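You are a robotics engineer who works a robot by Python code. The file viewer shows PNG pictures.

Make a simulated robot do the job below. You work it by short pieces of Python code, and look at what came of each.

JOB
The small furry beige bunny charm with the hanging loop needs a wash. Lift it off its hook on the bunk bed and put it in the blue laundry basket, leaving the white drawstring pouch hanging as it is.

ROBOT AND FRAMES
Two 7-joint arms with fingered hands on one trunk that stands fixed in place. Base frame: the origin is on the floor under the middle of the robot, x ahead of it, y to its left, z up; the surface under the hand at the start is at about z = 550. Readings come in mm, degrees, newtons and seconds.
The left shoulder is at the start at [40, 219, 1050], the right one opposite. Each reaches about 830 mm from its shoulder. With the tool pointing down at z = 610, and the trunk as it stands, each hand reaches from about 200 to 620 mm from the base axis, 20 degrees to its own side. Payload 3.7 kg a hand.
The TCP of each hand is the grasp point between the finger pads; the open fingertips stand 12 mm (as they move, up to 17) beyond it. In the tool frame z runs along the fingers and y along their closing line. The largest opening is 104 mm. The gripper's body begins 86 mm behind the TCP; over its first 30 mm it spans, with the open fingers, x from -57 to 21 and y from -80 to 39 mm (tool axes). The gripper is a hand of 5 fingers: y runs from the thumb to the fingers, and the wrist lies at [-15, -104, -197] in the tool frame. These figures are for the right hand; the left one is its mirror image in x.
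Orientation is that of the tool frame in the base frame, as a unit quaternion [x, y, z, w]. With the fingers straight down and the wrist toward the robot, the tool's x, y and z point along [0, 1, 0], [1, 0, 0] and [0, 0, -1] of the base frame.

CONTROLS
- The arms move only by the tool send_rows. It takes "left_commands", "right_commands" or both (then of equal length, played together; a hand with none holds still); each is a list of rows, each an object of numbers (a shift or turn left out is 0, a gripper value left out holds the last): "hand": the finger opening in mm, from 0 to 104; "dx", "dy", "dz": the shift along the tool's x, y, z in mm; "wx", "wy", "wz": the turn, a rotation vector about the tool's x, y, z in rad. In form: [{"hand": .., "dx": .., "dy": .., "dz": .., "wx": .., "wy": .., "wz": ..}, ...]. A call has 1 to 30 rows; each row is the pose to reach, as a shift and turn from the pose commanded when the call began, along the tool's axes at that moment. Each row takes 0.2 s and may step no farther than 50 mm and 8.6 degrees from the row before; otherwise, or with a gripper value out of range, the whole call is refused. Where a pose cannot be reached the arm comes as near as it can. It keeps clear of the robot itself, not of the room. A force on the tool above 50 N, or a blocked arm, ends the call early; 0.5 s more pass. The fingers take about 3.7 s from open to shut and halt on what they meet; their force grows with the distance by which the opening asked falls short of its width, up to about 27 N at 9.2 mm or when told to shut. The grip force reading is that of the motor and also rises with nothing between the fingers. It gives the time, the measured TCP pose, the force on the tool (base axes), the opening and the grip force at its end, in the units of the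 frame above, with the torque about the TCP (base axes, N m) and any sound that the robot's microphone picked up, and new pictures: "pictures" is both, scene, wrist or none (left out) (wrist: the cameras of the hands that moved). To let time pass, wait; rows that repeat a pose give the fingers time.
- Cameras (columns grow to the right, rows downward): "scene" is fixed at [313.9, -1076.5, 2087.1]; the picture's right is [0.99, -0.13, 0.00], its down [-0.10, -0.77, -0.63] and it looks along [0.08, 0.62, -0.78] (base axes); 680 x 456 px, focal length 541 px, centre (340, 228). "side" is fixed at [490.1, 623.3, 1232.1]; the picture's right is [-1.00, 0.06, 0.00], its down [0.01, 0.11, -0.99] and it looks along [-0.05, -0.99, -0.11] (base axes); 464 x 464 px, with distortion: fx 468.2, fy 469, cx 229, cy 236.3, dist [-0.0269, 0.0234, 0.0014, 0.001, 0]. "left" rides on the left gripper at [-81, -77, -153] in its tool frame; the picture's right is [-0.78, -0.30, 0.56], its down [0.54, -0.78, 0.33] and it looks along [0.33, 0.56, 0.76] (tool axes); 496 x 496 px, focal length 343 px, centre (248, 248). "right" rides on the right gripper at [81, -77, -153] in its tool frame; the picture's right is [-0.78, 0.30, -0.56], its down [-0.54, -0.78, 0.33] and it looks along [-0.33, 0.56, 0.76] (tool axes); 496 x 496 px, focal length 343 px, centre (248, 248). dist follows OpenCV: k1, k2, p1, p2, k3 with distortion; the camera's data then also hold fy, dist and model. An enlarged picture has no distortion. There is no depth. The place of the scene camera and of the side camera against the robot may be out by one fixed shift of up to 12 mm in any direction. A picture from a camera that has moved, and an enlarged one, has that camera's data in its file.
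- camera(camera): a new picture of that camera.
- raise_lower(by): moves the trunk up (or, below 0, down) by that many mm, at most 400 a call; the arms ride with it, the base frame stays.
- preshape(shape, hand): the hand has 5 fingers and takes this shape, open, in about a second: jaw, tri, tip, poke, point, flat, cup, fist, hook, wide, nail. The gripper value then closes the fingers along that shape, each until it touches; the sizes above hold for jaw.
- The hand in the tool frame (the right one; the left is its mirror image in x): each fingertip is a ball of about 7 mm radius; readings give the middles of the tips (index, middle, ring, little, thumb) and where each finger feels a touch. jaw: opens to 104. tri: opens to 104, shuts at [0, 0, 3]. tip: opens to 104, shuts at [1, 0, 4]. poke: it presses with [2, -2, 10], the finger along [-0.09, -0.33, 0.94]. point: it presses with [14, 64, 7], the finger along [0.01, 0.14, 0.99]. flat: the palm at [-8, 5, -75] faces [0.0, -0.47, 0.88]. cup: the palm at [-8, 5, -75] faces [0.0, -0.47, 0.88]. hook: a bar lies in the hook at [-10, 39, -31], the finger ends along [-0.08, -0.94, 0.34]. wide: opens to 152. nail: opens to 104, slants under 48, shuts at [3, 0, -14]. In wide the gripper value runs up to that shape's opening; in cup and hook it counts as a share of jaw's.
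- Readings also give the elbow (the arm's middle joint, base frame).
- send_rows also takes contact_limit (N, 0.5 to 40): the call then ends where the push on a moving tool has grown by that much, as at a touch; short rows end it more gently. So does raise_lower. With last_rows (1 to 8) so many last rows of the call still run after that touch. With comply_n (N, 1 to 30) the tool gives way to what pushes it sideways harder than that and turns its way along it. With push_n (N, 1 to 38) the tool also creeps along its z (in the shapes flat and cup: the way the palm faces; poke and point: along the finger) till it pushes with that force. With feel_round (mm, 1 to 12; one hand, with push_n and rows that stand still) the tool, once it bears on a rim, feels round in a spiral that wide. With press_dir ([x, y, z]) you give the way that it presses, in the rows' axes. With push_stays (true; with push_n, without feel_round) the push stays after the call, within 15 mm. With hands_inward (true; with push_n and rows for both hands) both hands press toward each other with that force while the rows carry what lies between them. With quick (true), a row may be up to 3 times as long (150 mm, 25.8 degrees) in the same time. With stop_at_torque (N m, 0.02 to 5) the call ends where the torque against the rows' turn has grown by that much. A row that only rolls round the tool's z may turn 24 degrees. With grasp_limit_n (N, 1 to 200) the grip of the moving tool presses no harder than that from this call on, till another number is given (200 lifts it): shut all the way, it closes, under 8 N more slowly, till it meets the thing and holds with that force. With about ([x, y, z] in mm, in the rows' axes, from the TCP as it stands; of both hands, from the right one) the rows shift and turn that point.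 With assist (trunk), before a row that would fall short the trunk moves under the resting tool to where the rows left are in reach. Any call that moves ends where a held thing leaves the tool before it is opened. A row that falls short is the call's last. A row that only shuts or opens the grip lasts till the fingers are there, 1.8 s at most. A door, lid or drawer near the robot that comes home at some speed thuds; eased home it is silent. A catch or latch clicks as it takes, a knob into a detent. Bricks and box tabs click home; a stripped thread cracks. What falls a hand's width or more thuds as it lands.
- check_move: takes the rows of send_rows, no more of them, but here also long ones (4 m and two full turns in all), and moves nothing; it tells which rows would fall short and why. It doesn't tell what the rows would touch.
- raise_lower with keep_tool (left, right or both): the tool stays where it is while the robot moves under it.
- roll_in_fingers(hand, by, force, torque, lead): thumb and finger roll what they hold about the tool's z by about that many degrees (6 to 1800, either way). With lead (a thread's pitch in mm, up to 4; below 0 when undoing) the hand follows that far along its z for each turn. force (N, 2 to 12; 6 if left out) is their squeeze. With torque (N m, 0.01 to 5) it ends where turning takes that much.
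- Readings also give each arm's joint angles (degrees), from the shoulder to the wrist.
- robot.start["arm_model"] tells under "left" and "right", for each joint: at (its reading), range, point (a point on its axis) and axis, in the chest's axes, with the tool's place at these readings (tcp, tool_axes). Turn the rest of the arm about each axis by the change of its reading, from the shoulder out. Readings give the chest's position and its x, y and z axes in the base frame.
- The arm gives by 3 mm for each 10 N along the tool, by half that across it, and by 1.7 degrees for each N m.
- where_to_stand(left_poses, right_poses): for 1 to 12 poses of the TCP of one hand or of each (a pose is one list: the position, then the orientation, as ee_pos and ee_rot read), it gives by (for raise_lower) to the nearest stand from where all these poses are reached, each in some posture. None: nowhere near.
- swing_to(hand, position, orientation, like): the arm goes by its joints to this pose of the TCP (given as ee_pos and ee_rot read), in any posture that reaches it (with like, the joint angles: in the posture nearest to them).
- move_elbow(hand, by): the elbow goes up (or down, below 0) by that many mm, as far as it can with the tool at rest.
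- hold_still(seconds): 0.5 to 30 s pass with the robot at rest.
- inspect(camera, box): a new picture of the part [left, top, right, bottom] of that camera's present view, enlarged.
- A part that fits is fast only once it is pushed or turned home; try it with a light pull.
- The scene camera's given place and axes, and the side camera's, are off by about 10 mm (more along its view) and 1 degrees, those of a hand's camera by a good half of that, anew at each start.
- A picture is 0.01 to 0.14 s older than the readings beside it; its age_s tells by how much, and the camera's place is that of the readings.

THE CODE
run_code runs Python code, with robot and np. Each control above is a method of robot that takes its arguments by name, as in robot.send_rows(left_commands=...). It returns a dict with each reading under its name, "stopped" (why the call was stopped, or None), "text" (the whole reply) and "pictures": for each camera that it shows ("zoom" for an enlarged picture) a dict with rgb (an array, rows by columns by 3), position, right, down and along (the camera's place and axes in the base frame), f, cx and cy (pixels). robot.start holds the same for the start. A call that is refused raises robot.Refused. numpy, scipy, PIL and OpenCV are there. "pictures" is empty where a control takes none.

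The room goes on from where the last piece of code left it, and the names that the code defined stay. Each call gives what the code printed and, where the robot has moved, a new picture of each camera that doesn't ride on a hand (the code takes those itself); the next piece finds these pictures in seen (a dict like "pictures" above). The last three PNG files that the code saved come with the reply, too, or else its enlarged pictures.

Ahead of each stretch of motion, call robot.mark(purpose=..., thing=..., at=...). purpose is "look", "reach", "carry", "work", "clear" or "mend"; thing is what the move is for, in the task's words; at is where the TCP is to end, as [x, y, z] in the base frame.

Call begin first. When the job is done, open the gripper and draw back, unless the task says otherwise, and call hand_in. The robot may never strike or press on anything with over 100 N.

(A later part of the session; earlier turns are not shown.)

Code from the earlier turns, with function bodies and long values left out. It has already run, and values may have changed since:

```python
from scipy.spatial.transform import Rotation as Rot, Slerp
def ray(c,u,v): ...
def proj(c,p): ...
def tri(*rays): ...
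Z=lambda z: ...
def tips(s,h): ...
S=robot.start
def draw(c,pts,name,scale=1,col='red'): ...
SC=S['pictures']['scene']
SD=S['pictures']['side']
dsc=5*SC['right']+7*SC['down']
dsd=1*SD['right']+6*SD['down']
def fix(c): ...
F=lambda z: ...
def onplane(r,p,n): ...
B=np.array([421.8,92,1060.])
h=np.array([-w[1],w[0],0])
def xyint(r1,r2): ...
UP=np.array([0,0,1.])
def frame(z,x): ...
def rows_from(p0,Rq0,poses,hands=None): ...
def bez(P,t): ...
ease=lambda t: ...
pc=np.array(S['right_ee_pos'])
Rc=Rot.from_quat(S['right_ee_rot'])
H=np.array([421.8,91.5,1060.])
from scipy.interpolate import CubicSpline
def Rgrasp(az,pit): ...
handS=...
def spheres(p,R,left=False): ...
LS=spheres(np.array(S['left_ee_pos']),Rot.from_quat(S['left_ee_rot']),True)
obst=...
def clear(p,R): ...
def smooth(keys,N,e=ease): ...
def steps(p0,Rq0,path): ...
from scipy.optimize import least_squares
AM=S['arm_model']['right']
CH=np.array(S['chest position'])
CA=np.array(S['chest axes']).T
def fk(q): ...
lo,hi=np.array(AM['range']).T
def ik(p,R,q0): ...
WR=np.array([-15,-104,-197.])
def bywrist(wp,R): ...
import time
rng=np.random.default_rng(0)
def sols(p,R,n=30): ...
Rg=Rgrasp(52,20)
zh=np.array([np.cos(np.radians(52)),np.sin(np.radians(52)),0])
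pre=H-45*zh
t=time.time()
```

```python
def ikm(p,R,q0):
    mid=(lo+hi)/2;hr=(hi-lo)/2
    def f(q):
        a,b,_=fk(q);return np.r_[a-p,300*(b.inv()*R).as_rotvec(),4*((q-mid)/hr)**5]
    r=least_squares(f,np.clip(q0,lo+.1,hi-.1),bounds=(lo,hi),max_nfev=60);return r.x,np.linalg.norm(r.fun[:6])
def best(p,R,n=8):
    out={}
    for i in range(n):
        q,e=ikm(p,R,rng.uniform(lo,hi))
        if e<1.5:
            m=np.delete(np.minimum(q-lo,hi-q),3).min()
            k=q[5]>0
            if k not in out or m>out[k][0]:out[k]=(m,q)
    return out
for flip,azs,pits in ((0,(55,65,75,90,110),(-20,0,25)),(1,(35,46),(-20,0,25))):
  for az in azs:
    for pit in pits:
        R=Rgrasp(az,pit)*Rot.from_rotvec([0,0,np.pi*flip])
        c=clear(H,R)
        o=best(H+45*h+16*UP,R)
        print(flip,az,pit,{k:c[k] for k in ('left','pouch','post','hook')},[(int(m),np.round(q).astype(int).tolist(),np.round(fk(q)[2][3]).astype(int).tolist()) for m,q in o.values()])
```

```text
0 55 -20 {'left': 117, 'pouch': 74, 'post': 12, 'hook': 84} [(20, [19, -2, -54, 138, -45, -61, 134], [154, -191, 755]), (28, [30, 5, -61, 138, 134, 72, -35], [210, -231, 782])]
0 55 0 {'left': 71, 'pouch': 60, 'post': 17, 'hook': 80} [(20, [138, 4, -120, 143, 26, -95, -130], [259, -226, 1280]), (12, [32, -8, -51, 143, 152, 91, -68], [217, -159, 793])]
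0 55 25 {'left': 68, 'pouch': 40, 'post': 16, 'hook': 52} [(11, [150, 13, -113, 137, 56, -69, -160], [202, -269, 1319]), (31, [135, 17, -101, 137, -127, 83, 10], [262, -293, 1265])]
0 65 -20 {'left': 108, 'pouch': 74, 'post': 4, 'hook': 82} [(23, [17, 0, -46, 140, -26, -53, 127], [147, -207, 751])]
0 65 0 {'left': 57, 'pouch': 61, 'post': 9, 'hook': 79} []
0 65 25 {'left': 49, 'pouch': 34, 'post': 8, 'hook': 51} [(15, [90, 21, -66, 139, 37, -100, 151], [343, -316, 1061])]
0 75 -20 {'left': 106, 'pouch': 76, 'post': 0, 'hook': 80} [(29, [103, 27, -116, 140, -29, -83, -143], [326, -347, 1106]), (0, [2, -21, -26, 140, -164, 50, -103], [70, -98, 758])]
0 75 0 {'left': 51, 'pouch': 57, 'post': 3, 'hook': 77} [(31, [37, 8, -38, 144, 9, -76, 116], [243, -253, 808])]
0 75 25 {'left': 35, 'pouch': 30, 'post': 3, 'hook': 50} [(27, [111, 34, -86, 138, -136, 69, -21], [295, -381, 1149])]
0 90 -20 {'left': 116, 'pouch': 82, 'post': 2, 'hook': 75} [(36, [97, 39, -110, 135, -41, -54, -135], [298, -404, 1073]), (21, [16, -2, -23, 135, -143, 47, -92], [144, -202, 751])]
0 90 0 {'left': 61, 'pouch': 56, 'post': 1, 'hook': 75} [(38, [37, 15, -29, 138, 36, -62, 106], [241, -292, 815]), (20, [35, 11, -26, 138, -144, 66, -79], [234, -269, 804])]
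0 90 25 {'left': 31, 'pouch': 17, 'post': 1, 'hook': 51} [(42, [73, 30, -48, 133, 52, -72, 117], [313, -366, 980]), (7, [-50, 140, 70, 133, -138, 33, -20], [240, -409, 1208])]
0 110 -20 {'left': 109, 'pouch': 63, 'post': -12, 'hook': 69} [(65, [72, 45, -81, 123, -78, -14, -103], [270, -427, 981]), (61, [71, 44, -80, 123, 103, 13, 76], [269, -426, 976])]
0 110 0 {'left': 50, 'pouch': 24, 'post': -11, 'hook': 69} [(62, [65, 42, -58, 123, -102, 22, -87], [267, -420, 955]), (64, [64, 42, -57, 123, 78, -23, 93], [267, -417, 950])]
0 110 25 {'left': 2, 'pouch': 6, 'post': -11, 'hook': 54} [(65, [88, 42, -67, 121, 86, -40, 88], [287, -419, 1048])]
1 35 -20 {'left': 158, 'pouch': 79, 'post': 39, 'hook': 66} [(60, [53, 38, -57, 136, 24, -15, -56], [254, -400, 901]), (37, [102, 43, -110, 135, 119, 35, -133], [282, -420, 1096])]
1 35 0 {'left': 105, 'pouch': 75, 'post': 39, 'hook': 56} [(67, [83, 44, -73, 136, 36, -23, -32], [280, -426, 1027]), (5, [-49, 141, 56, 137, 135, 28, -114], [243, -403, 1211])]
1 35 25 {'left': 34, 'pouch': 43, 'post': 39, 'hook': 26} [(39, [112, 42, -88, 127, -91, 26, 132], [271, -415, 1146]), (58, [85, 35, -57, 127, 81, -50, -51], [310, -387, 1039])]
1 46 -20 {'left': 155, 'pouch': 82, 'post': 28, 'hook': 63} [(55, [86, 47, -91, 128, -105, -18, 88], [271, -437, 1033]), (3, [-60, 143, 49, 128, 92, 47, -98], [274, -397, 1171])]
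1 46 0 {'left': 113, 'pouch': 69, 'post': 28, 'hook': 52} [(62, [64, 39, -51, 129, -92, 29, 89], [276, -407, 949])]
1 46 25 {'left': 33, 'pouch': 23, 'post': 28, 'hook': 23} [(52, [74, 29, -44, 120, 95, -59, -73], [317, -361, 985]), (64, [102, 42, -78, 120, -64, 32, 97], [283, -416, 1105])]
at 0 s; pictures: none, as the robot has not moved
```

```python
FL=Rot.from_rotvec([0,0,np.pi])
Rg=Rgrasp(46,-5)*FL
pre=H+65*h
sl=Slerp([0,1],Rot.concatenate([Rc,Rg]));print(np.degrees((Rc.inv()*Rg).magnitude()))
keys=[(pc,Rc),bywrist([285,-330,1230],sl(.55)),(pre,Rg)]
path=smooth(keys,26)
print(steps(pc,Rc,path),robot.check_move(right_commands=rows_from(pc,Rc,path+[(H,Rg),(H+16*UP,Rg),(H+16*UP+45*h,Rg)]))['text'])
q=np.array(AM['at'])
for p,R in path+[(H,Rg)]:
    q,e=ik(p,R,q)
    print(np.round(p),clear(p,R),np.round(q),round(e,1),np.round(fk(q)[2][3]))
q0=np.array(AM['at'])
for guess in ([64,39,-51,129,88,-29,-91],[90,45,-85,132,80,-20,-91],[45,30,-35,132,70,-30,-91]):
    q1,e=ik(pre,Rg,np.array(guess,float));print(np.round(q1),e)
    for t in np.linspace(0,1,11):
        p,R,J=fk(q0+(q1-q0)*t);print('  ',np.round(p),clear(p,R),np.round(J[3]))
```

```text
rail': 116, 'hook': 136, 'bunny': 156, 'sh': 292, 'wr': array([ 303., -290., 1154.])} [-46. 106.  65. 131.  64.  -3. -15.] 0.1 [ 122. -518. 1117.]
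[ 445.  -98. 1127.] {'left': 21, 'pouch': -2, 'post': 125, 'rail': 112, 'hook': 104, 'bunny': 121, 'sh': 284, 'wr': array([ 306., -273., 1134.])} [-65. 107.  82. 132.  55.  -2. -17.] 0.1 [ 144. -515. 1095.]
[ 433.  -69. 1113.] {'left': 37, 'pouch': 5, 'post': 115, 'rail': 112, 'hook': 78, 'bunny': 90, 'sh': 278, 'wr': array([ 308., -255., 1115.])} [-58. 111.  69. 134.  96.   7. -64.] 0.3 [ 157. -507. 1114.]
[ 420.  -43. 1101.] {'left': 64, 'pouch': 31, 'post': 112, 'rail': 116, 'hook': 56, 'bunny': 64, 'sh': 274, 'wr': array([ 310., -237., 1099.])} [-61. 115.  69. 134.  93.  11. -68.] 0.0 [ 176. -498. 1118.]
[ 408.  -18. 1089.] {'left': 75, 'pouch': 59, 'post': 115, 'rail': 127, 'hook': 44, 'bunny': 46, 'sh': 273, 'wr': array([ 311., -219., 1086.])} [-63. 119.  68. 135.  91.  13. -72.] 0.0 [ 195. -487. 1120.]
[ 398.    3. 1079.] {'left': 86, 'pouch': 60, 'post': 117, 'rail': 141, 'hook': 46, 'bunny': 38, 'sh': 273, 'wr': array([ 312., -203., 1076.])} [-65. 123.  68. 135.  90.  15. -77.] 0.0 [ 213. -476. 1122.]
[ 389.   21. 1071.] {'left': 95, 'pouch': 64, 'post': 105, 'rail': 155, 'hook': 56, 'bunny': 38, 'sh': 275, 'wr': array([ 313., -189., 1068.])} [-66. 126.  67. 134.  89.  17. -80.] 0.0 [ 227. -465. 1125.]
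[ 382.   34. 1065.] {'left': 103, 'pouch': 70, 'post': 97, 'rail': 156, 'hook': 68, 'bunny': 42, 'sh': 277, 'wr': array([ 314., -179., 1062.])} [-66. 129.  66. 134.  89.  18. -83.] 0.0 [ 238. -455. 1129.]
[ 378.   42. 1061.] {'left': 108, 'pouch': 74, 'post': 93, 'rail': 156, 'hook': 76, 'bunny': 46, 'sh': 278, 'wr': array([ 314., -172., 1059.])} [-66. 130.  65. 134.  88.  19. -84.] 0.0 [ 244. -448. 1132.]
[ 377.   45. 1060.] {'left': 110, 'pouch': 76, 'post': 92, 'rail': 155, 'hook': 79, 'bunny': 48, 'sh': 278, 'wr': array([ 314., -170., 1058.])} [-66. 131.  65. 133.  88.  20. -85.] 0.0 [ 247. -446. 1133.]
[ 422.   92. 1060.] {'left': 124, 'pouch': 75, 'post': 28, 'rail': 125, 'hook': 57, 'bunny': 22, 'sh': 333, 'wr': array([ 359., -123., 1058.])} [-66. 144.  64. 122.  91.  24. -83.] 0.0 [ 287. -392. 1150.]
[  56.   43.  -50.  133.   90.  -23. -101.] 0.011909984987310997
   [ 264. -332. 1228.] {'left': 88, 'pouch': 281, 'post': 415, 'rail': 369, 'hook': 400, 'bunny': 423, 'sh': 414, 'wr': array([ 160., -347., 1425.])} [ -33. -465. 1237.]
   [ 296. -360. 1192.] {'left': 125, 'pouch': 284, 'post': 419, 'rail': 361, 'hook': 405, 'bunny': 422, 'sh': 401, 'wr': array([ 185., -393., 1382.])} [ -21. -493. 1199.]
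   [ 331. -372. 1151.] {'left': 165, 'pouch': 278, 'post': 412, 'rail': 345, 'hook': 398, 'bunny': 411, 'sh': 389, 'wr': array([ 213., -422., 1333.])} [  -5. -514. 1158.]
   [ 367. -367. 1109.] {'left': 205, 'pouch': 258, 'post': 390, 'rail': 324, 'hook': 379, 'bunny': 386, 'sh': 376, 'wr': array([ 243., -435., 1282.])} [  17. -528. 1118.]
   [ 402. -344. 1072.] {'left': 235, 'pouch': 229, 'post': 355, 'rail': 295, 'hook': 349, 'bunny': 345, 'sh': 363, 'wr': array([ 273., -431., 1231.])} [  44. -535. 1078.]
   [ 433. -302. 1041.] {'left': 212, 'pouch': 193, 'post': 308, 'rail': 260, 'hook': 308, 'bunny': 293, 'sh': 349, 'wr': array([ 300., -411., 1184.])} [  75. -534. 1041.]
   [ 454. -245. 1022.] {'left': 183, 'pouch': 150, 'post': 247, 'rail': 224, 'hook': 259, 'bunny': 231, 'sh': 335, 'wr': array([ 322., -376., 1144.])} [ 109. -526. 1007.]
   [ 463. -175. 1014.] {'left': 141, 'pouch': 99, 'post': 180, 'rail': 190, 'hook': 201, 'bunny': 160, 'sh': 321, 'wr': array([ 336., -331., 1111.])} [ 144. -510.  979.]
   [ 455.  -99. 1019.] {'left': 113, 'pouch': 59, 'post': 117, 'rail': 164, 'hook': 136, 'bunny': 88, 'sh': 307, 'wr': array([ 340., -278., 1086.])} [ 180. -488.  955.]
   [ 426.  -23. 1036.] {'left': 119, 'pouch': 71, 'post': 99, 'rail': 150, 'hook': 72, 'bunny': 32, 'sh': 293, 'wr': array([ 333., -223., 1069.])} [ 216. -459.  938.]
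   [ 377.   45. 1060.] {'left': 110, 'pouch': 76, 'post': 92, 'rail': 155, 'hook': 79, 'bunny': 48, 'sh': 278, 'wr': array([ 314., -170., 1058.])} [ 248. -424.  926.]
[  73.   50.  -69.  133.   99.   -9. -104.] 0.07482552108907292
   [ 264. -332. 1228.] {'left': 88, 'pouch': 281, 'post': 415, 'rail': 369, 'hook': 400, 'bunny': 423, 'sh': 414, 'wr': array([ 160., -347., 1425.])} [ -33. -465. 1237.]
   [ 296. -360. 1194.] {'left': 127, 'pouch': 285, 'post': 420, 'rail': 362, 'hook': 407, 'bunny': 423, 'sh': 401, 'wr': array([ 181., -395., 1383.])} [ -27. -491. 1199.]
   [ 332. -372. 1157.] {'left': 167, 'pouch': 279, 'post': 413, 'rail': 346, 'hook': 400, 'bunny': 412, 'sh': 389, 'wr': array([ 207., -426., 1334.])} [ -14. -512. 1160.]
   [ 369. -366. 1119.] {'left': 205, 'pouch': 258, 'post': 391, 'rail': 322, 'hook': 380, 'bunny': 388, 'sh': 376, 'wr': array([ 236., -440., 1283.])} [   6. -526. 1122.]
   [ 406. -341. 1086.] {'left': 228, 'pouch': 226, 'post': 355, 'rail': 290, 'hook': 347, 'bunny': 347, 'sh': 363, 'wr': array([ 267., -435., 1233.])} [  32. -534. 1087.]
   [ 437. -297. 1060.] {'left': 199, 'pouch': 184, 'post': 304, 'rail': 251, 'hook': 303, 'bunny': 293, 'sh': 349, 'wr': array([ 296., -413., 1188.])} [  64. -535. 1055.]
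   [ 459. -238. 1044.] {'left': 165, 'pouch': 136, 'post': 241, 'rail': 208, 'hook': 250, 'bunny': 229, 'sh': 335, 'wr': array([ 319., -377., 1149.])} [  99. -530. 1029.]
   [ 466. -168. 1038.] {'left': 122, 'pouch': 82, 'post': 174, 'rail': 172, 'hook': 190, 'bunny': 158, 'sh': 321, 'wr': array([ 335., -329., 1118.])} [ 137. -518. 1009.]
   [ 456.  -93. 1040.] {'left': 93, 'pouch': 39, 'post': 114, 'rail': 147, 'hook': 124, 'bunny': 88, 'sh': 307, 'wr': array([ 339., -276., 1093.])} [ 177. -501.  997.]
   [ 426.  -20. 1049.] {'left': 110, 'pouch': 62, 'post': 98, 'rail': 141, 'hook': 62, 'bunny': 30, 'sh': 293, 'wr': array([ 332., -221., 1074.])} [ 215. -477.  991.]
   [ 377.   45. 1060.] {'left': 110, 'pouch': 76, 'post': 92, 'rail': 155, 'hook': 79, 'bunny': 48, 'sh': 278, 'wr': array([ 314., -170., 1058.])} [ 251. -449.  992.]
[  45.   34.  -36.  133.   86.  -37. -101.] 0.015521323859523019
   [ 264. -332. 1228.] {'left': 88, 'pouch': 281, 'post': 415, 'rail': 369, 'hook': 400, 'bunny': 423, 'sh': 414, 'wr': array([ 160., -347., 1425.])} [ -33. -465. 1237.]
   [ 295. -360. 1188.] {'left': 126, 'pouch': 284, 'post': 419, 'rail': 361, 'hook': 404, 'bunny': 421, 'sh': 401, 'wr': array([ 187., -393., 1381.])} [ -17. -495. 1196.]
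   [ 329. -372. 1144.] {'left': 167, 'pouch': 277, 'post': 411, 'rail': 346, 'hook': 395, 'bunny': 408, 'sh': 389, 'wr': array([ 217., -423., 1330.])} [   4. -517. 1152.]
   [ 363. -367. 1099.] {'left': 209, 'pouch': 257, 'post': 389, 'rail': 327, 'hook': 376, 'bunny': 381, 'sh': 376, 'wr': array([ 248., -435., 1277.])} [  28. -531. 1107.]
   [ 397. -342. 1057.] {'left': 239, 'pouch': 231, 'post': 354, 'rail': 301, 'hook': 347, 'bunny': 340, 'sh': 363, 'wr': array([ 278., -431., 1224.])} [  57. -536. 1062.]
   [ 425. -300. 1024.] {'left': 221, 'pouch': 199, 'post': 307, 'rail': 269, 'hook': 309, 'bunny': 288, 'sh': 349, 'wr': array([ 304., -410., 1176.])} [  88. -531. 1019.]
   [ 446. -243. 1002.] {'left': 194, 'pouch': 158, 'post': 246, 'rail': 238, 'hook': 263, 'bunny': 227, 'sh': 335, 'wr': array([ 325., -375., 1134.])} [ 120. -518.  979.]
   [ 455. -173.  994.] {'left': 155, 'pouch': 111, 'post': 179, 'rail': 206, 'hook': 206, 'bunny': 158, 'sh': 321, 'wr': array([ 338., -330., 1101.])} [ 154. -496.  943.]
   [ 448.  -97. 1002.] {'left': 130, 'pouch': 76, 'post': 119, 'rail': 178, 'hook': 142, 'bunny': 86, 'sh': 307, 'wr': array([ 341., -278., 1078.])} [ 186. -465.  913.]
   [ 422.  -22. 1025.] {'left': 126, 'pouch': 81, 'post': 103, 'rail': 159, 'hook': 80, 'bunny': 34, 'sh': 293, 'wr': array([ 333., -223., 1064.])} [ 216. -428.  889.]
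   [ 377.   45. 1060.] {'left': 110, 'pouch': 76, 'post': 92, 'rail': 155, 'hook': 79, 'bunny': 48, 'sh': 278, 'wr': array([ 314., -170., 1058.])} [ 243. -385.  871.]
at 0 s; pictures: scene, side
```

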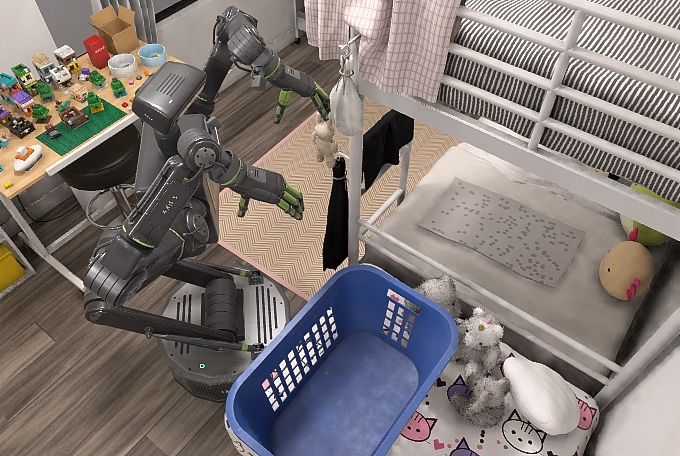

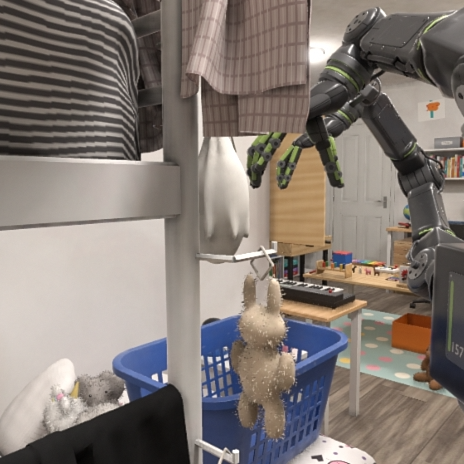

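```python
pre=H+80*h-6*UP
q1,e=ik(pre,Rg,np.array([60,46,-56,135,93,-18,-103.]));print(pre,np.round(q1),e,fk(q1)[2][3])
C=[];zs=[]
for t in np.linspace(0,1,61):
    p,R,J=fk(q0+(q1-q0)*t);C.append(clear(p,R));zs.append(p[2])
print({k:min(c[k] for c in C) for k in obst},min(zs))
```

```text
[ 366.448   33.741 1054.   ] [  59.   49.  -55.  136.   94.  -18. -103.] 0.002367381979108977 [ 235.997 -446.513  946.694]
{'left': 88, 'pouch': 62, 'post': 107, 'rail': 160, 'hook': 75, 'bunny': 37} 1016.3481233067118
at 0 s; pictures: none, as the robot has not moved
```

```python
robot.mark(purpose='reach',thing='beige bunny charm',at=H.tolist())
r=robot.swing_to(hand='right',position=pre.tolist(),orientation=Rg.as_quat().tolist(),like=q1.tolist())
print(r['text'])
R1=robot.camera(camera='right')['pictures']['right']
model=[H,[422.1,91.7,1154.6],[433.4,80.9,1134.4],[410.5,102.8,1134.7],[422.2,91.6,1115.6],[404.6,74,1145.5],[404.6,74,1157.6],[456.5,128.2,1145.8]]
draw(R1,model,'a.png',2)
za=robot.inspect(camera='side',box=[190,225,400,435]);draw(F(za),tips(r,'right'),'b.png',2)
zb=robot.inspect(camera='scene',box=[270,100,380,195]);draw(F(zb),tips(r,'right'),'c.png',2)
```

```text
time: 4.7
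left_ee_pos: [357.3, -51.9, 1230.0]
left_ee_rot: [0.706, 0.708, 0.0, 0.0]
left_ft_force: [-0.7, -0.3, 1.0]
left_wrist_torque: [-0.01, 0.01, -0.02]
left_opening: 103.6
left_gripper_force: 0.0
left_shape: jaw
left_fingertips: [[-6.5, 58.5, 3.1], [11.1, 58.9, 5.0], [27.7, 60.4, 0.8], [43.5, 57.2, -19.8], [-0.3, -59.6, 1.8]]
left_joint angles: [146.1, 5.6, -83.0, 76.1, -73.3, 102.8, -106.4]
left_elbow: [212.9, 229.4, 1312.9]
right_ee_pos: [367.1, 33.7, 1052.8]
right_ee_rot: [-0.264, 0.623, 0.288, 0.678]
right_ft_force: [0.7, -0.2, 0.3]
right_wrist_torque: [0.02, 0.01, 0.02]
right_opening: 103.6
right_gripper_force: 0.0
right_shape: jaw
right_fingertips: [[6.0, 58.2, 2.9], [-11.2, 59.1, 4.1], [-28.0, 59.1, 0.3], [-43.0, 57.1, -19.0], [0.4, -59.0, 1.6]]
right_joint angles: [97.3, 54.5, -97.0, 135.9, 77.6, 8.0, -78.3]
right_elbow: [239.1, -467.6, 1071.9]
trunk travel left (down, up): [-287.0, 184.0]
chest position: [1.7, -1.3, 1048.0]
chest axes: [[1.0, 0.0, -0.0008], [0.0, 1.0, 0.0012], [0.0008, -0.0012, 1.0]]
at 5 s; pictures: scene, side, a.png, b.png, c.png
```

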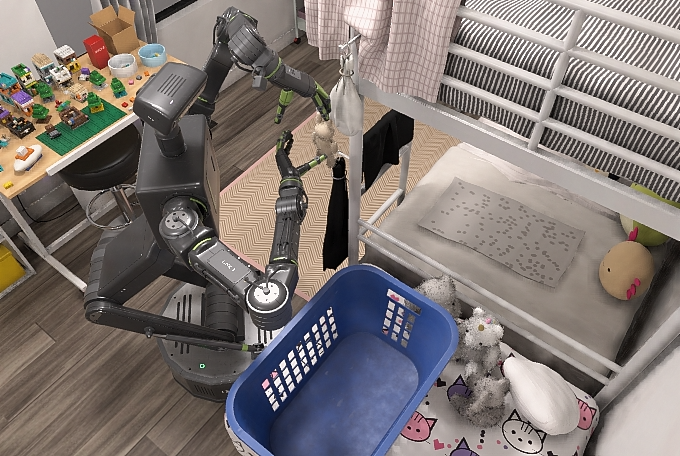

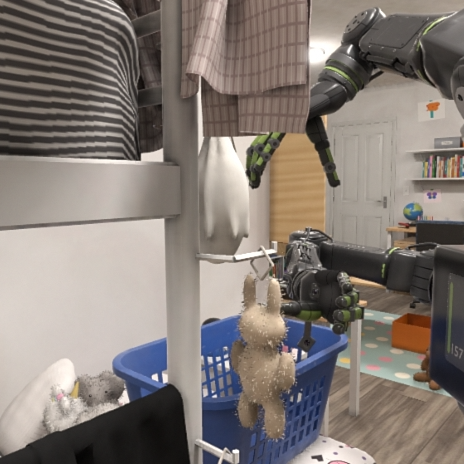

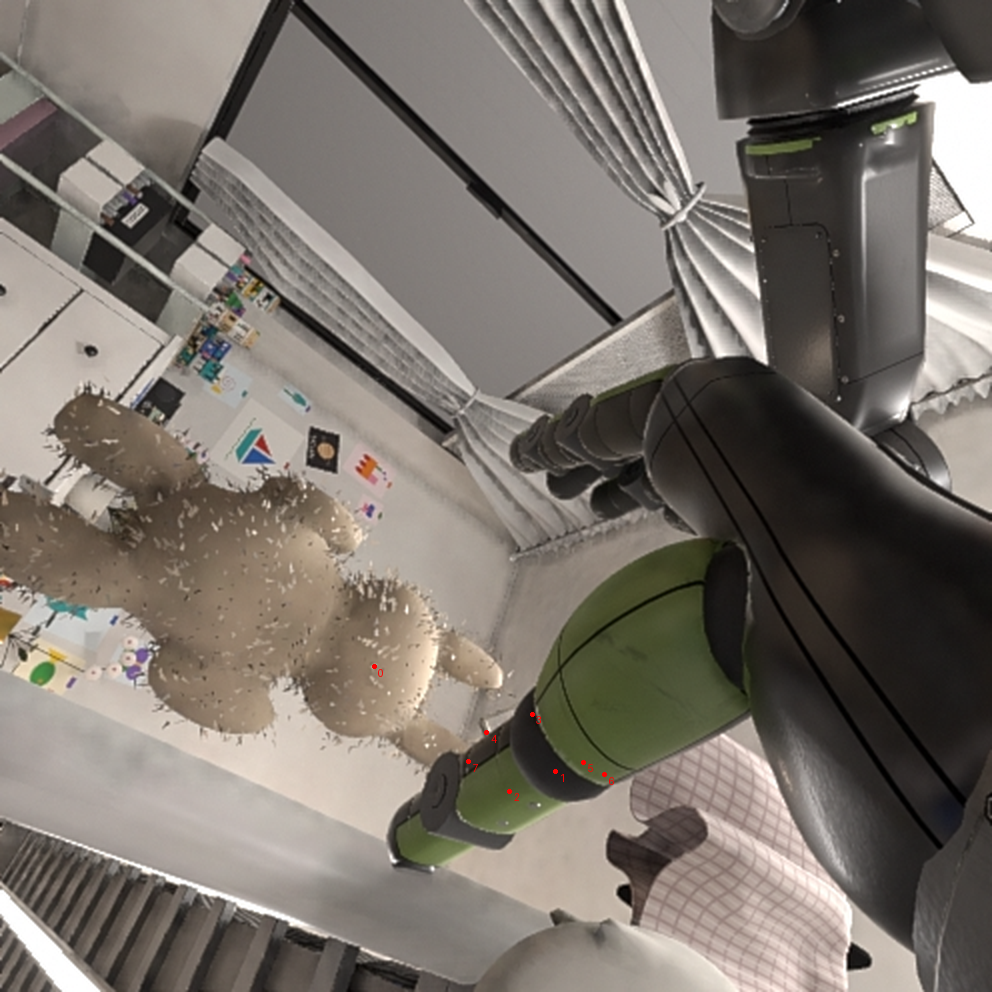

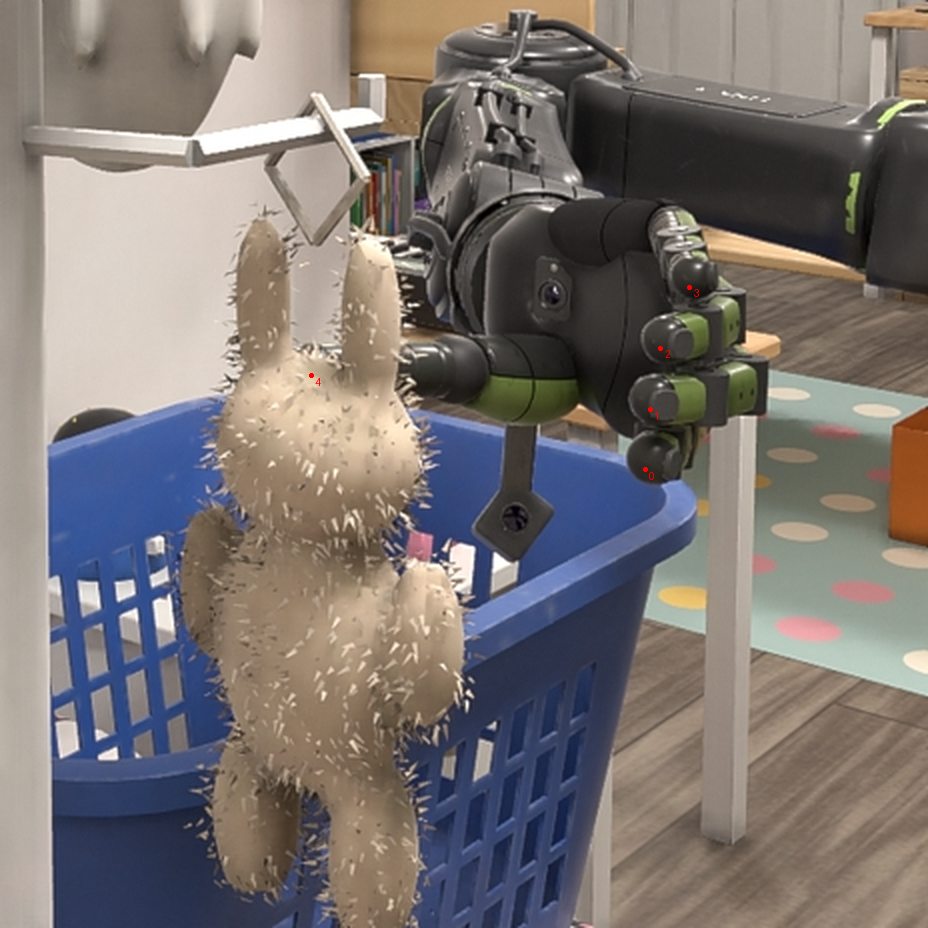

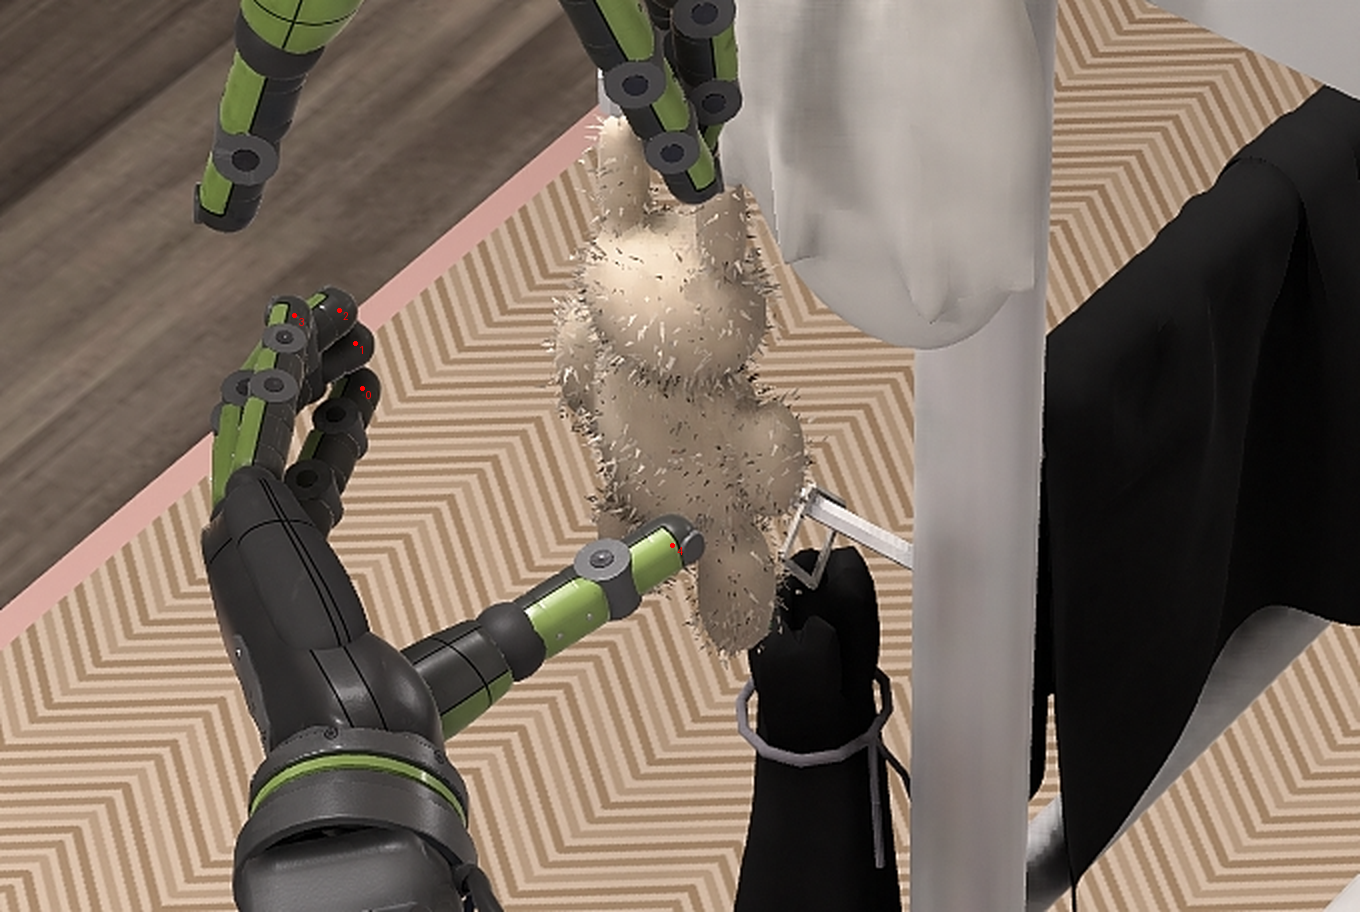

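```python
dsd=dsd-1.3*SD['right']+3*SD['down'];dsc=dsc+1*SC['right']
H2,e=tri(ray(F(za),320/2,450/2),ray(F(zb),676/2,302/2),ray(R1,370/2,657/2));print(H2,e)
G=H2-1*UP-1.5*h
assert np.linalg.norm(G-H)<9
N=8
path=[(pre+(G-pre)*ease((i+1)/N),Rg) for i in range(N)]
r=robot.send_rows(right_commands=rows_from(pre,Rg,path,np.linspace(101,84,N)),pictures='wrist')
cur=(G,Rg)
def show(r):
    print('stopped',r['stopped']);print('\n'.join(l for l in r['text'].split('\n') if not l.startswith(('left','chest axes','trunk'))))
show(r)
draw(r['pictures']['right'],[H2],'a.png',2)
za=robot.inspect(camera='side',box=[205,230,345,370]);draw(F(za),tips(r,'right'),'b.png',2)
zb=robot.inspect(camera='scene',box=[285,100,365,175]);draw(F(zb),tips(r,'right'),'c.png',2)
```

```text
[ 421.832   92.936 1056.588] [0.2, 1.7, 1.7]
stopped None
time: 6.9
right_ee_pos: [422.9, 93.9, 1054.5]
right_ee_rot: [-0.264, 0.623, 0.288, 0.678]
right_ft_force: [-0.1, -0.2, 0.4]
right_wrist_torque: [0.02, 0.01, 0.03]
right_opening: 88.8
right_gripper_force: 0.0
right_shape: jaw
right_fingertips: [[5.5, 48.4, 6.4], [-10.5, 49.4, 4.1], [-27.4, 50.5, 0.0], [-43.1, 50.1, -15.9], [-0.6, -48.6, 3.6]]
right_joint angles: [94.7, 39.6, -94.0, 121.2, 78.5, 6.9, -78.8]
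right_elbow: [295.7, -408.6, 1066.4]
right joints allow a turn about the tool's z of: [190.0, -170.0]
chest position: [2.0, -1.0, 1048.0]
at 7 s; pictures: scene, side, a.png, b.png, c.png
```

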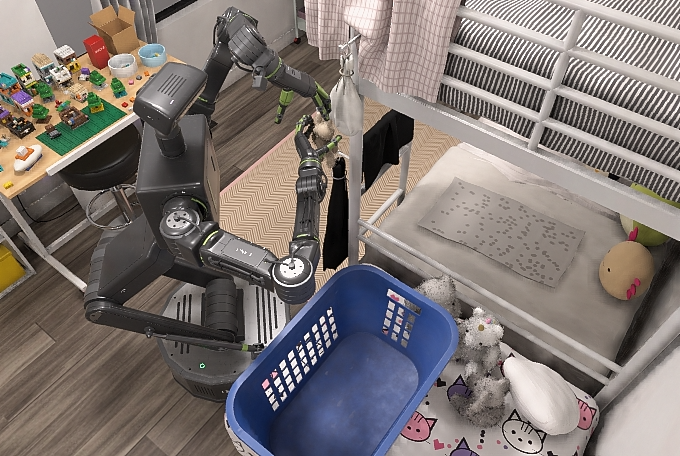

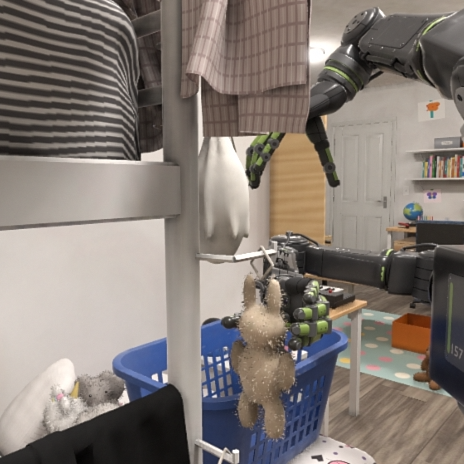

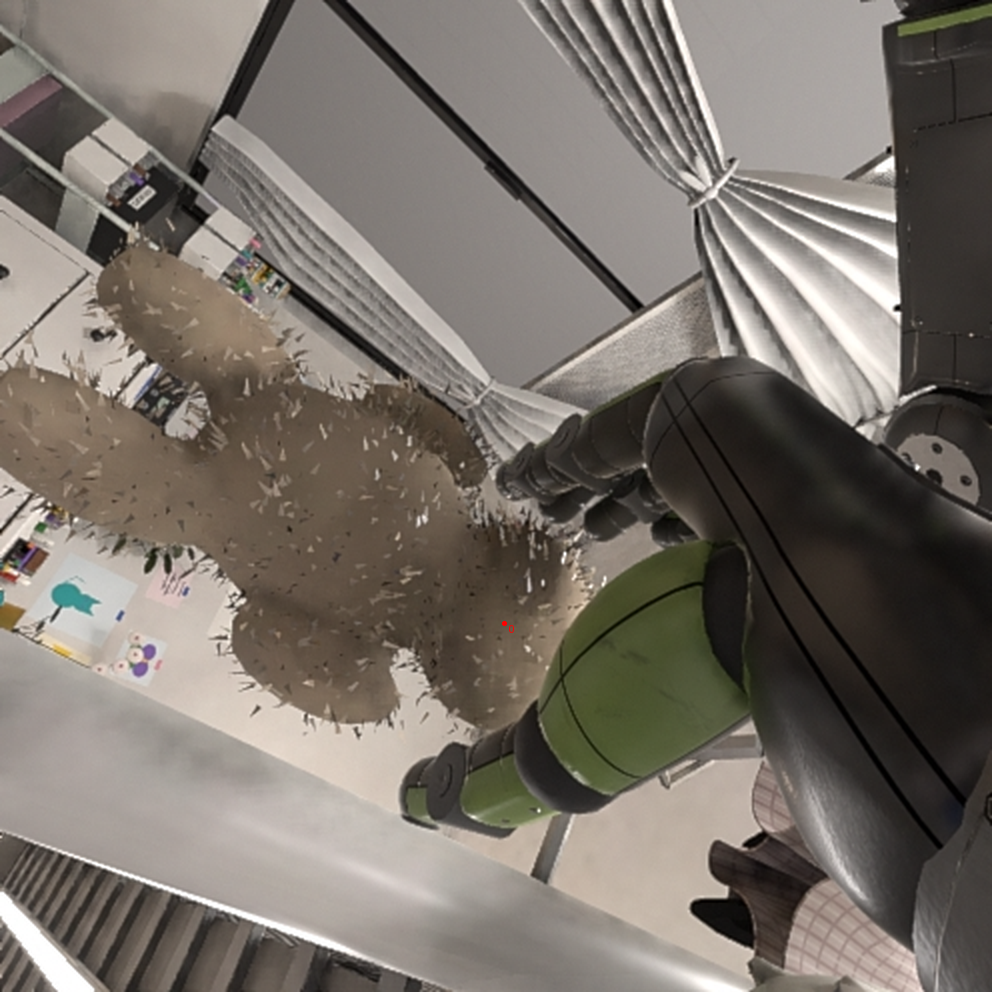

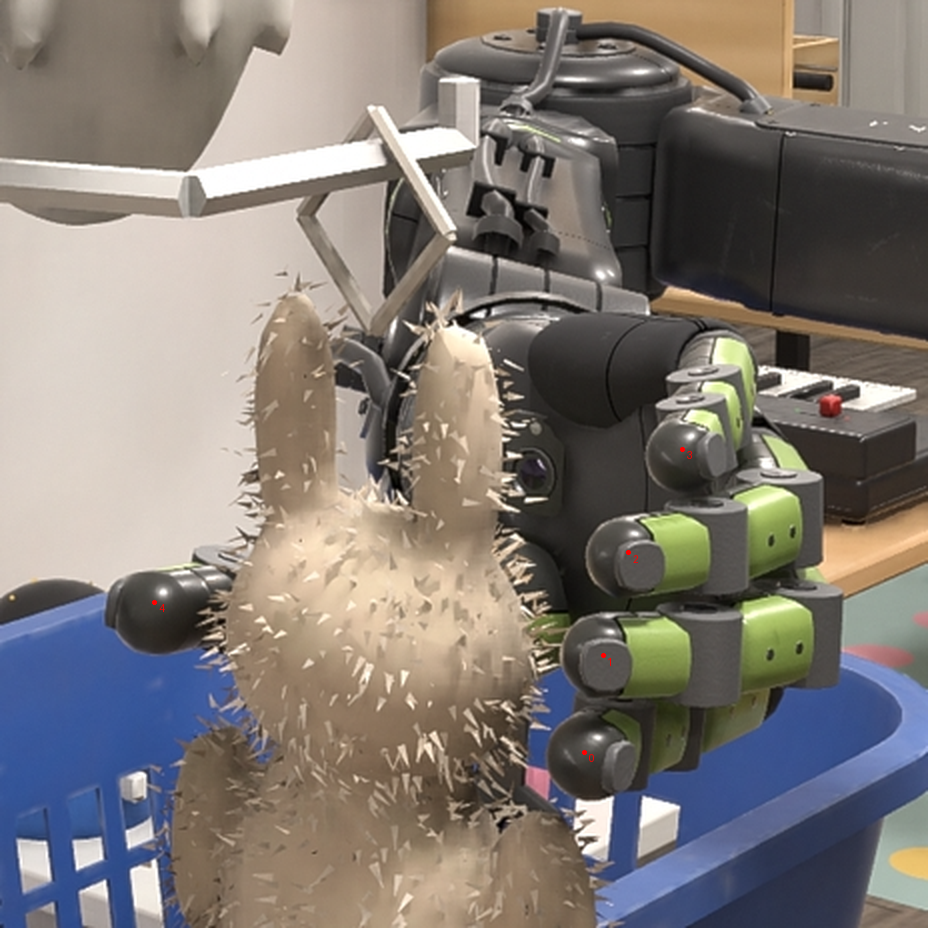

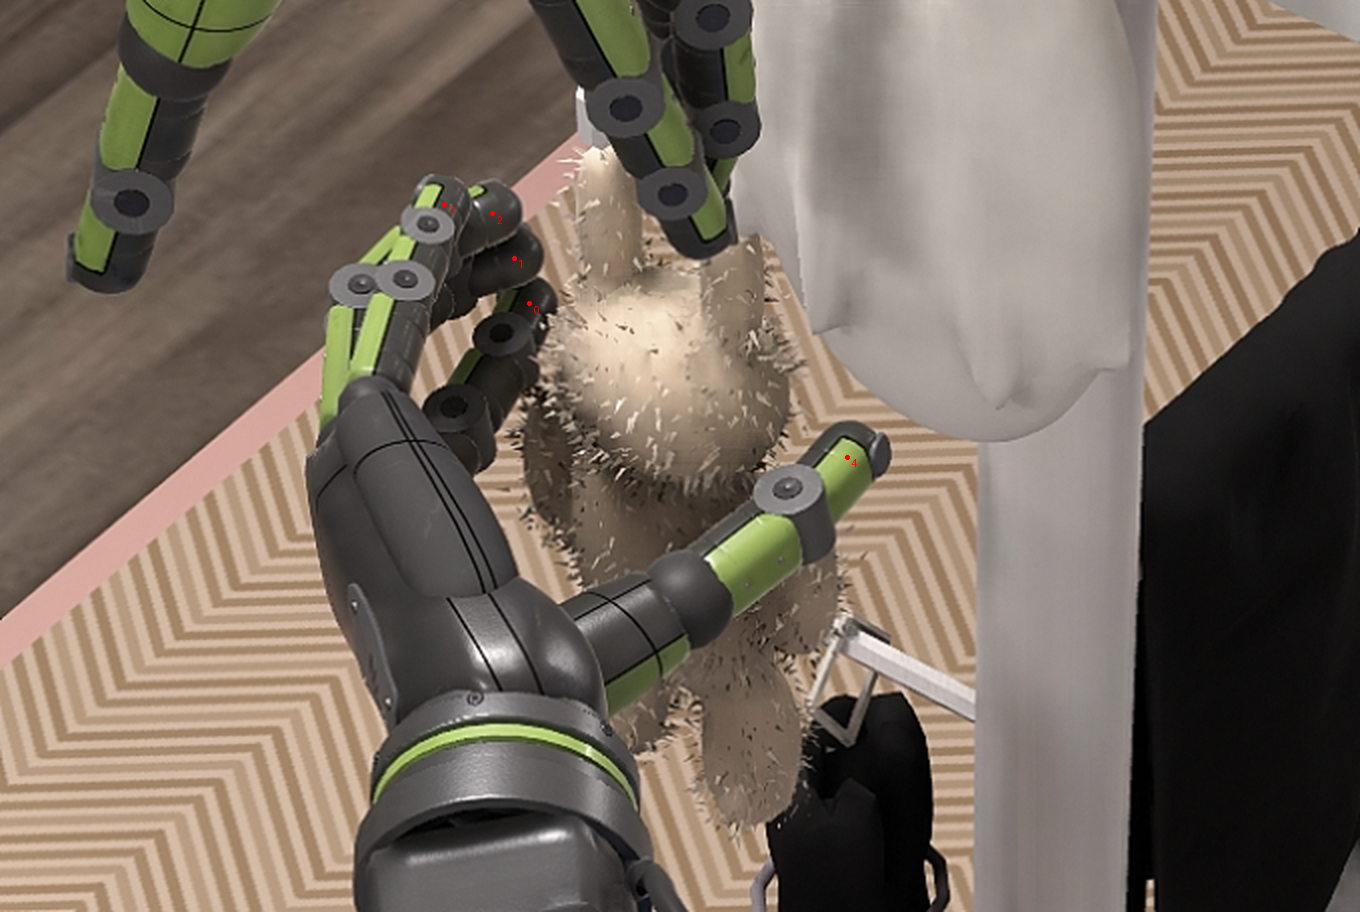

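```python
r=robot.send_rows(right_commands=[dict(hand=0)],grasp_limit_n=12,pictures='wrist')
show(r)
def look(r):
    draw(r['pictures']['right'],[],'a.png',2)
    global za,zb
    za=robot.inspect(camera='side',box=[215,225,335,345]);draw(F(za),[],'b.png',2)
    zb=robot.inspect(camera='scene',box=[285,100,365,175]);draw(F(zb),[],'c.png',2)
look(r)
```

```text
stopped None
time: 8.6
right_ee_pos: [423.4, 94.1, 1054.7]
right_ee_rot: [-0.264, 0.623, 0.288, 0.678]
right_ft_force: [-0.2, -0.7, 0.9]
right_mean force: [-0.17, -0.05, 0.24]
right_wrist_torque: [0.0, -0.03, 0.01]
right_opening: 69.1
right_gripper_force: 12.0
right_shape: jaw
right_fingertips: [[5.7, 46.4, 5.1], [-11.1, 36.7, 4.1], [-26.9, 39.6, -0.1], [-42.0, 41.4, -12.0], [0.6, -36.5, 3.0]]
right_touch: [[7.3, 37.8, -3.8], [-10.3, 33.4, 3.3], -, -, [1.4, -31.2, -1.5]]
right_joint angles: [94.9, 39.5, -94.3, 121.1, 78.3, 7.1, -78.6]
right_elbow: [295.0, -404.7, 1066.3]
right joints allow a turn about the tool's z of: [190.0, -170.0]
chest position: [2.0, -1.0, 1048.0]
at 9 s; pictures: scene, side, a.png, b.png, c.png
```

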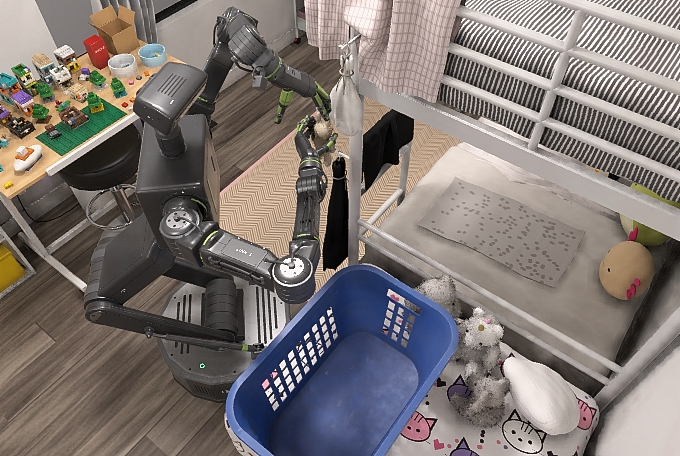

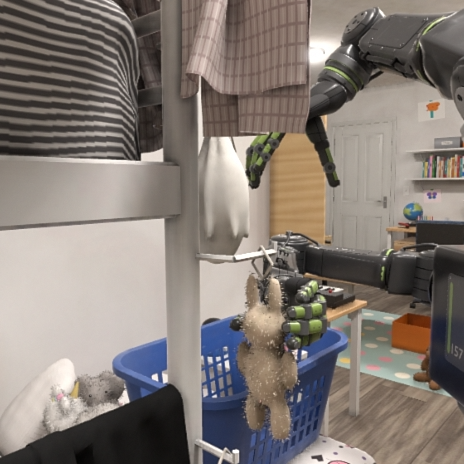

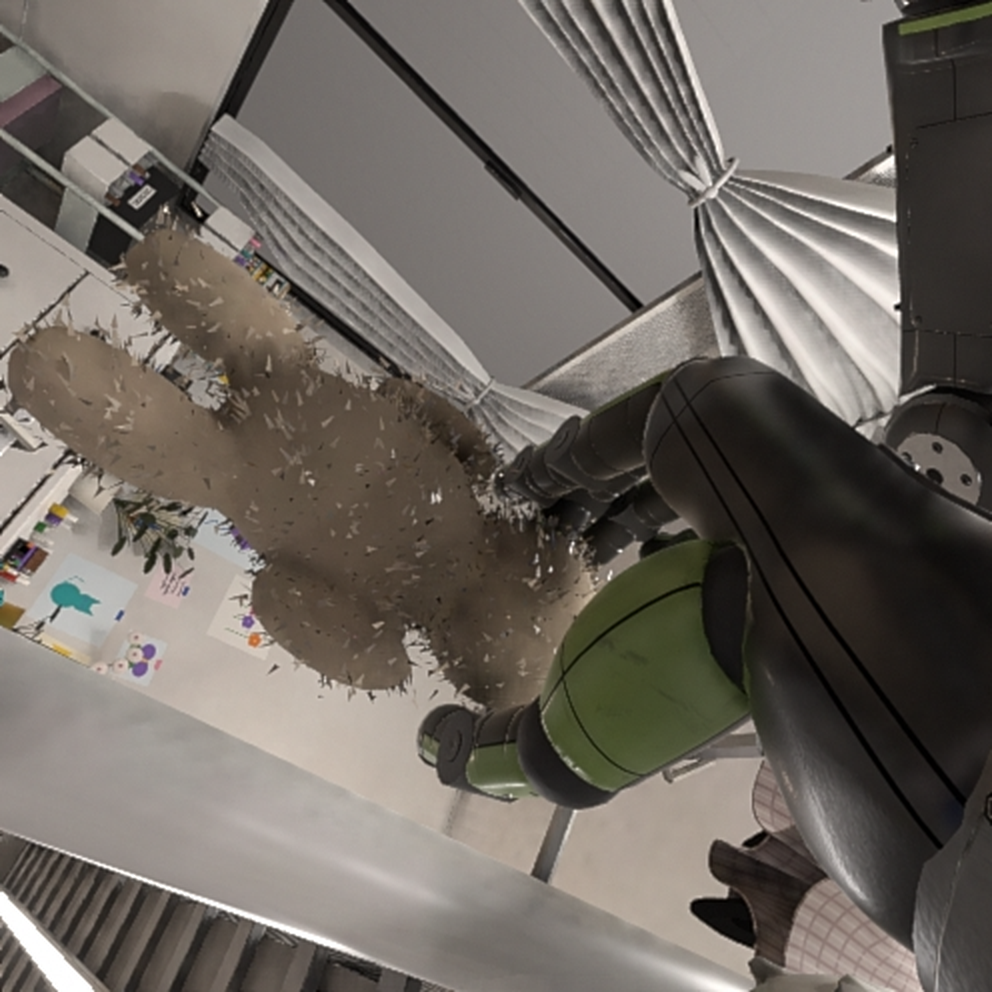

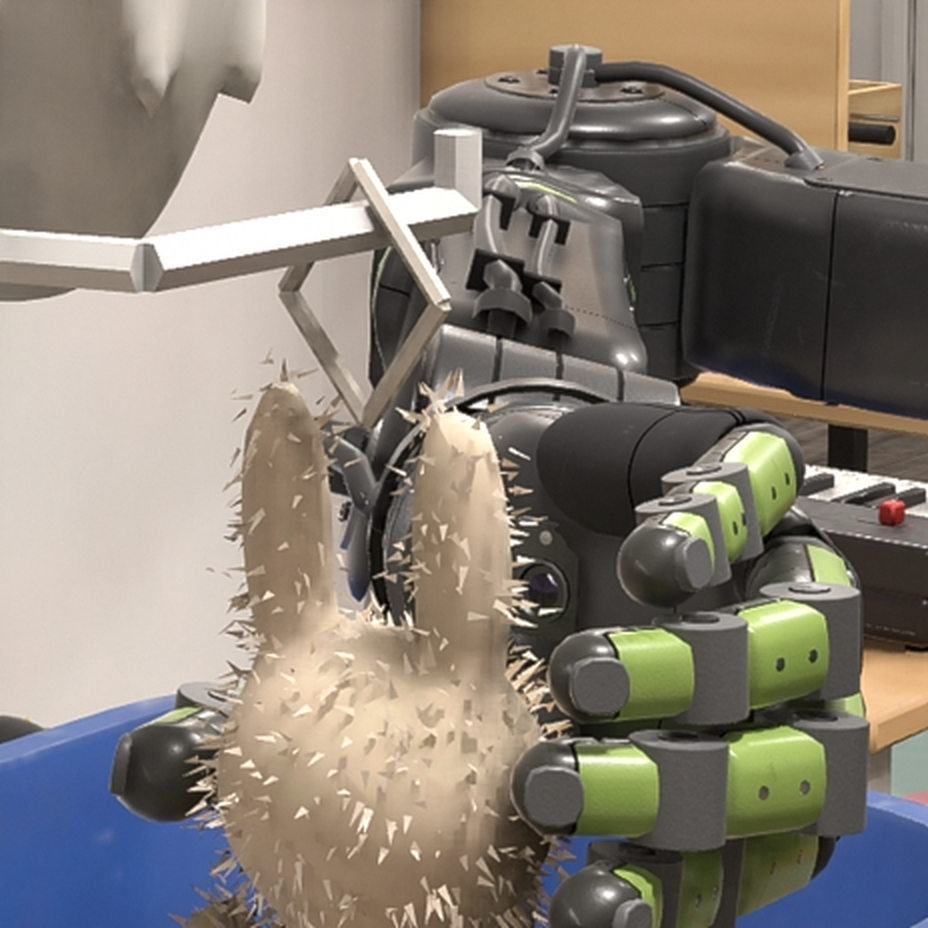

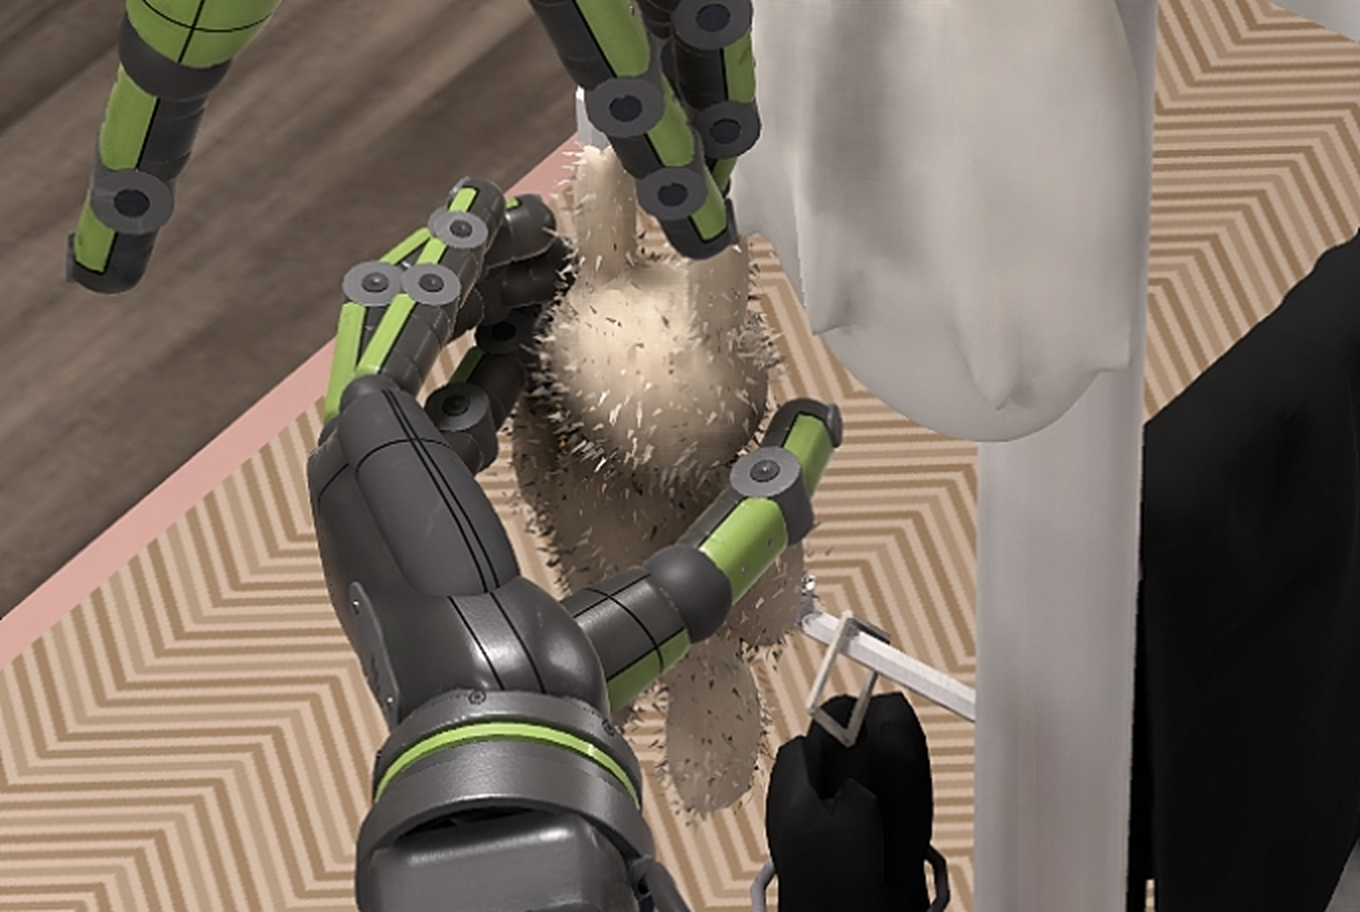

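```python
robot.mark(purpose='carry',thing='beige bunny charm, off its hook',at=(G+16*UP+50*h).tolist())
P1=G+16*UP+11*h
path=[(G+4*UP,Rg),(G+9*UP+1*h,Rg),(G+13*UP+3*h,Rg),(G+15.5*UP+7*h,Rg),(P1,Rg)]
r=robot.send_rows(right_commands=rows_from(*cur,path),contact_limit=6,pictures='wrist')
show(r);cur=(P1,Rg)
look(r)
```

```text
stopped None
time: 10.1
right_ee_pos: [414.8, 85.1, 1070.4]
right_ee_rot: [-0.264, 0.623, 0.288, 0.678]
right_ft_force: [1.5, -0.2, 0.3]
right_wrist_torque: [-0.02, -0.02, -0.02]
right_opening: 52.6
right_gripper_force: 11.9
right_shape: jaw
right_fingertips: [[6.1, 38.1, 5.2], [-10.2, 32.5, 4.9], [-26.7, 32.0, 0.2], [-41.8, 34.3, -12.4], [0.6, -28.3, 2.8]]
right_touch: [[7.9, 32.1, 2.2], [-10.6, 27.6, 4.1], -, -, [1.1, -25.4, -0.5]]
right_joint angles: [96.6, 41.6, -92.8, 123.3, 78.9, 5.6, -76.8]
right_elbow: [290.7, -415.4, 1074.8]
right joints allow a turn about the tool's z of: [190.0, -170.0]
chest position: [2.0, -1.2, 1048.0]
at 10 s; pictures: scene, side, a.png, b.png, c.png
```

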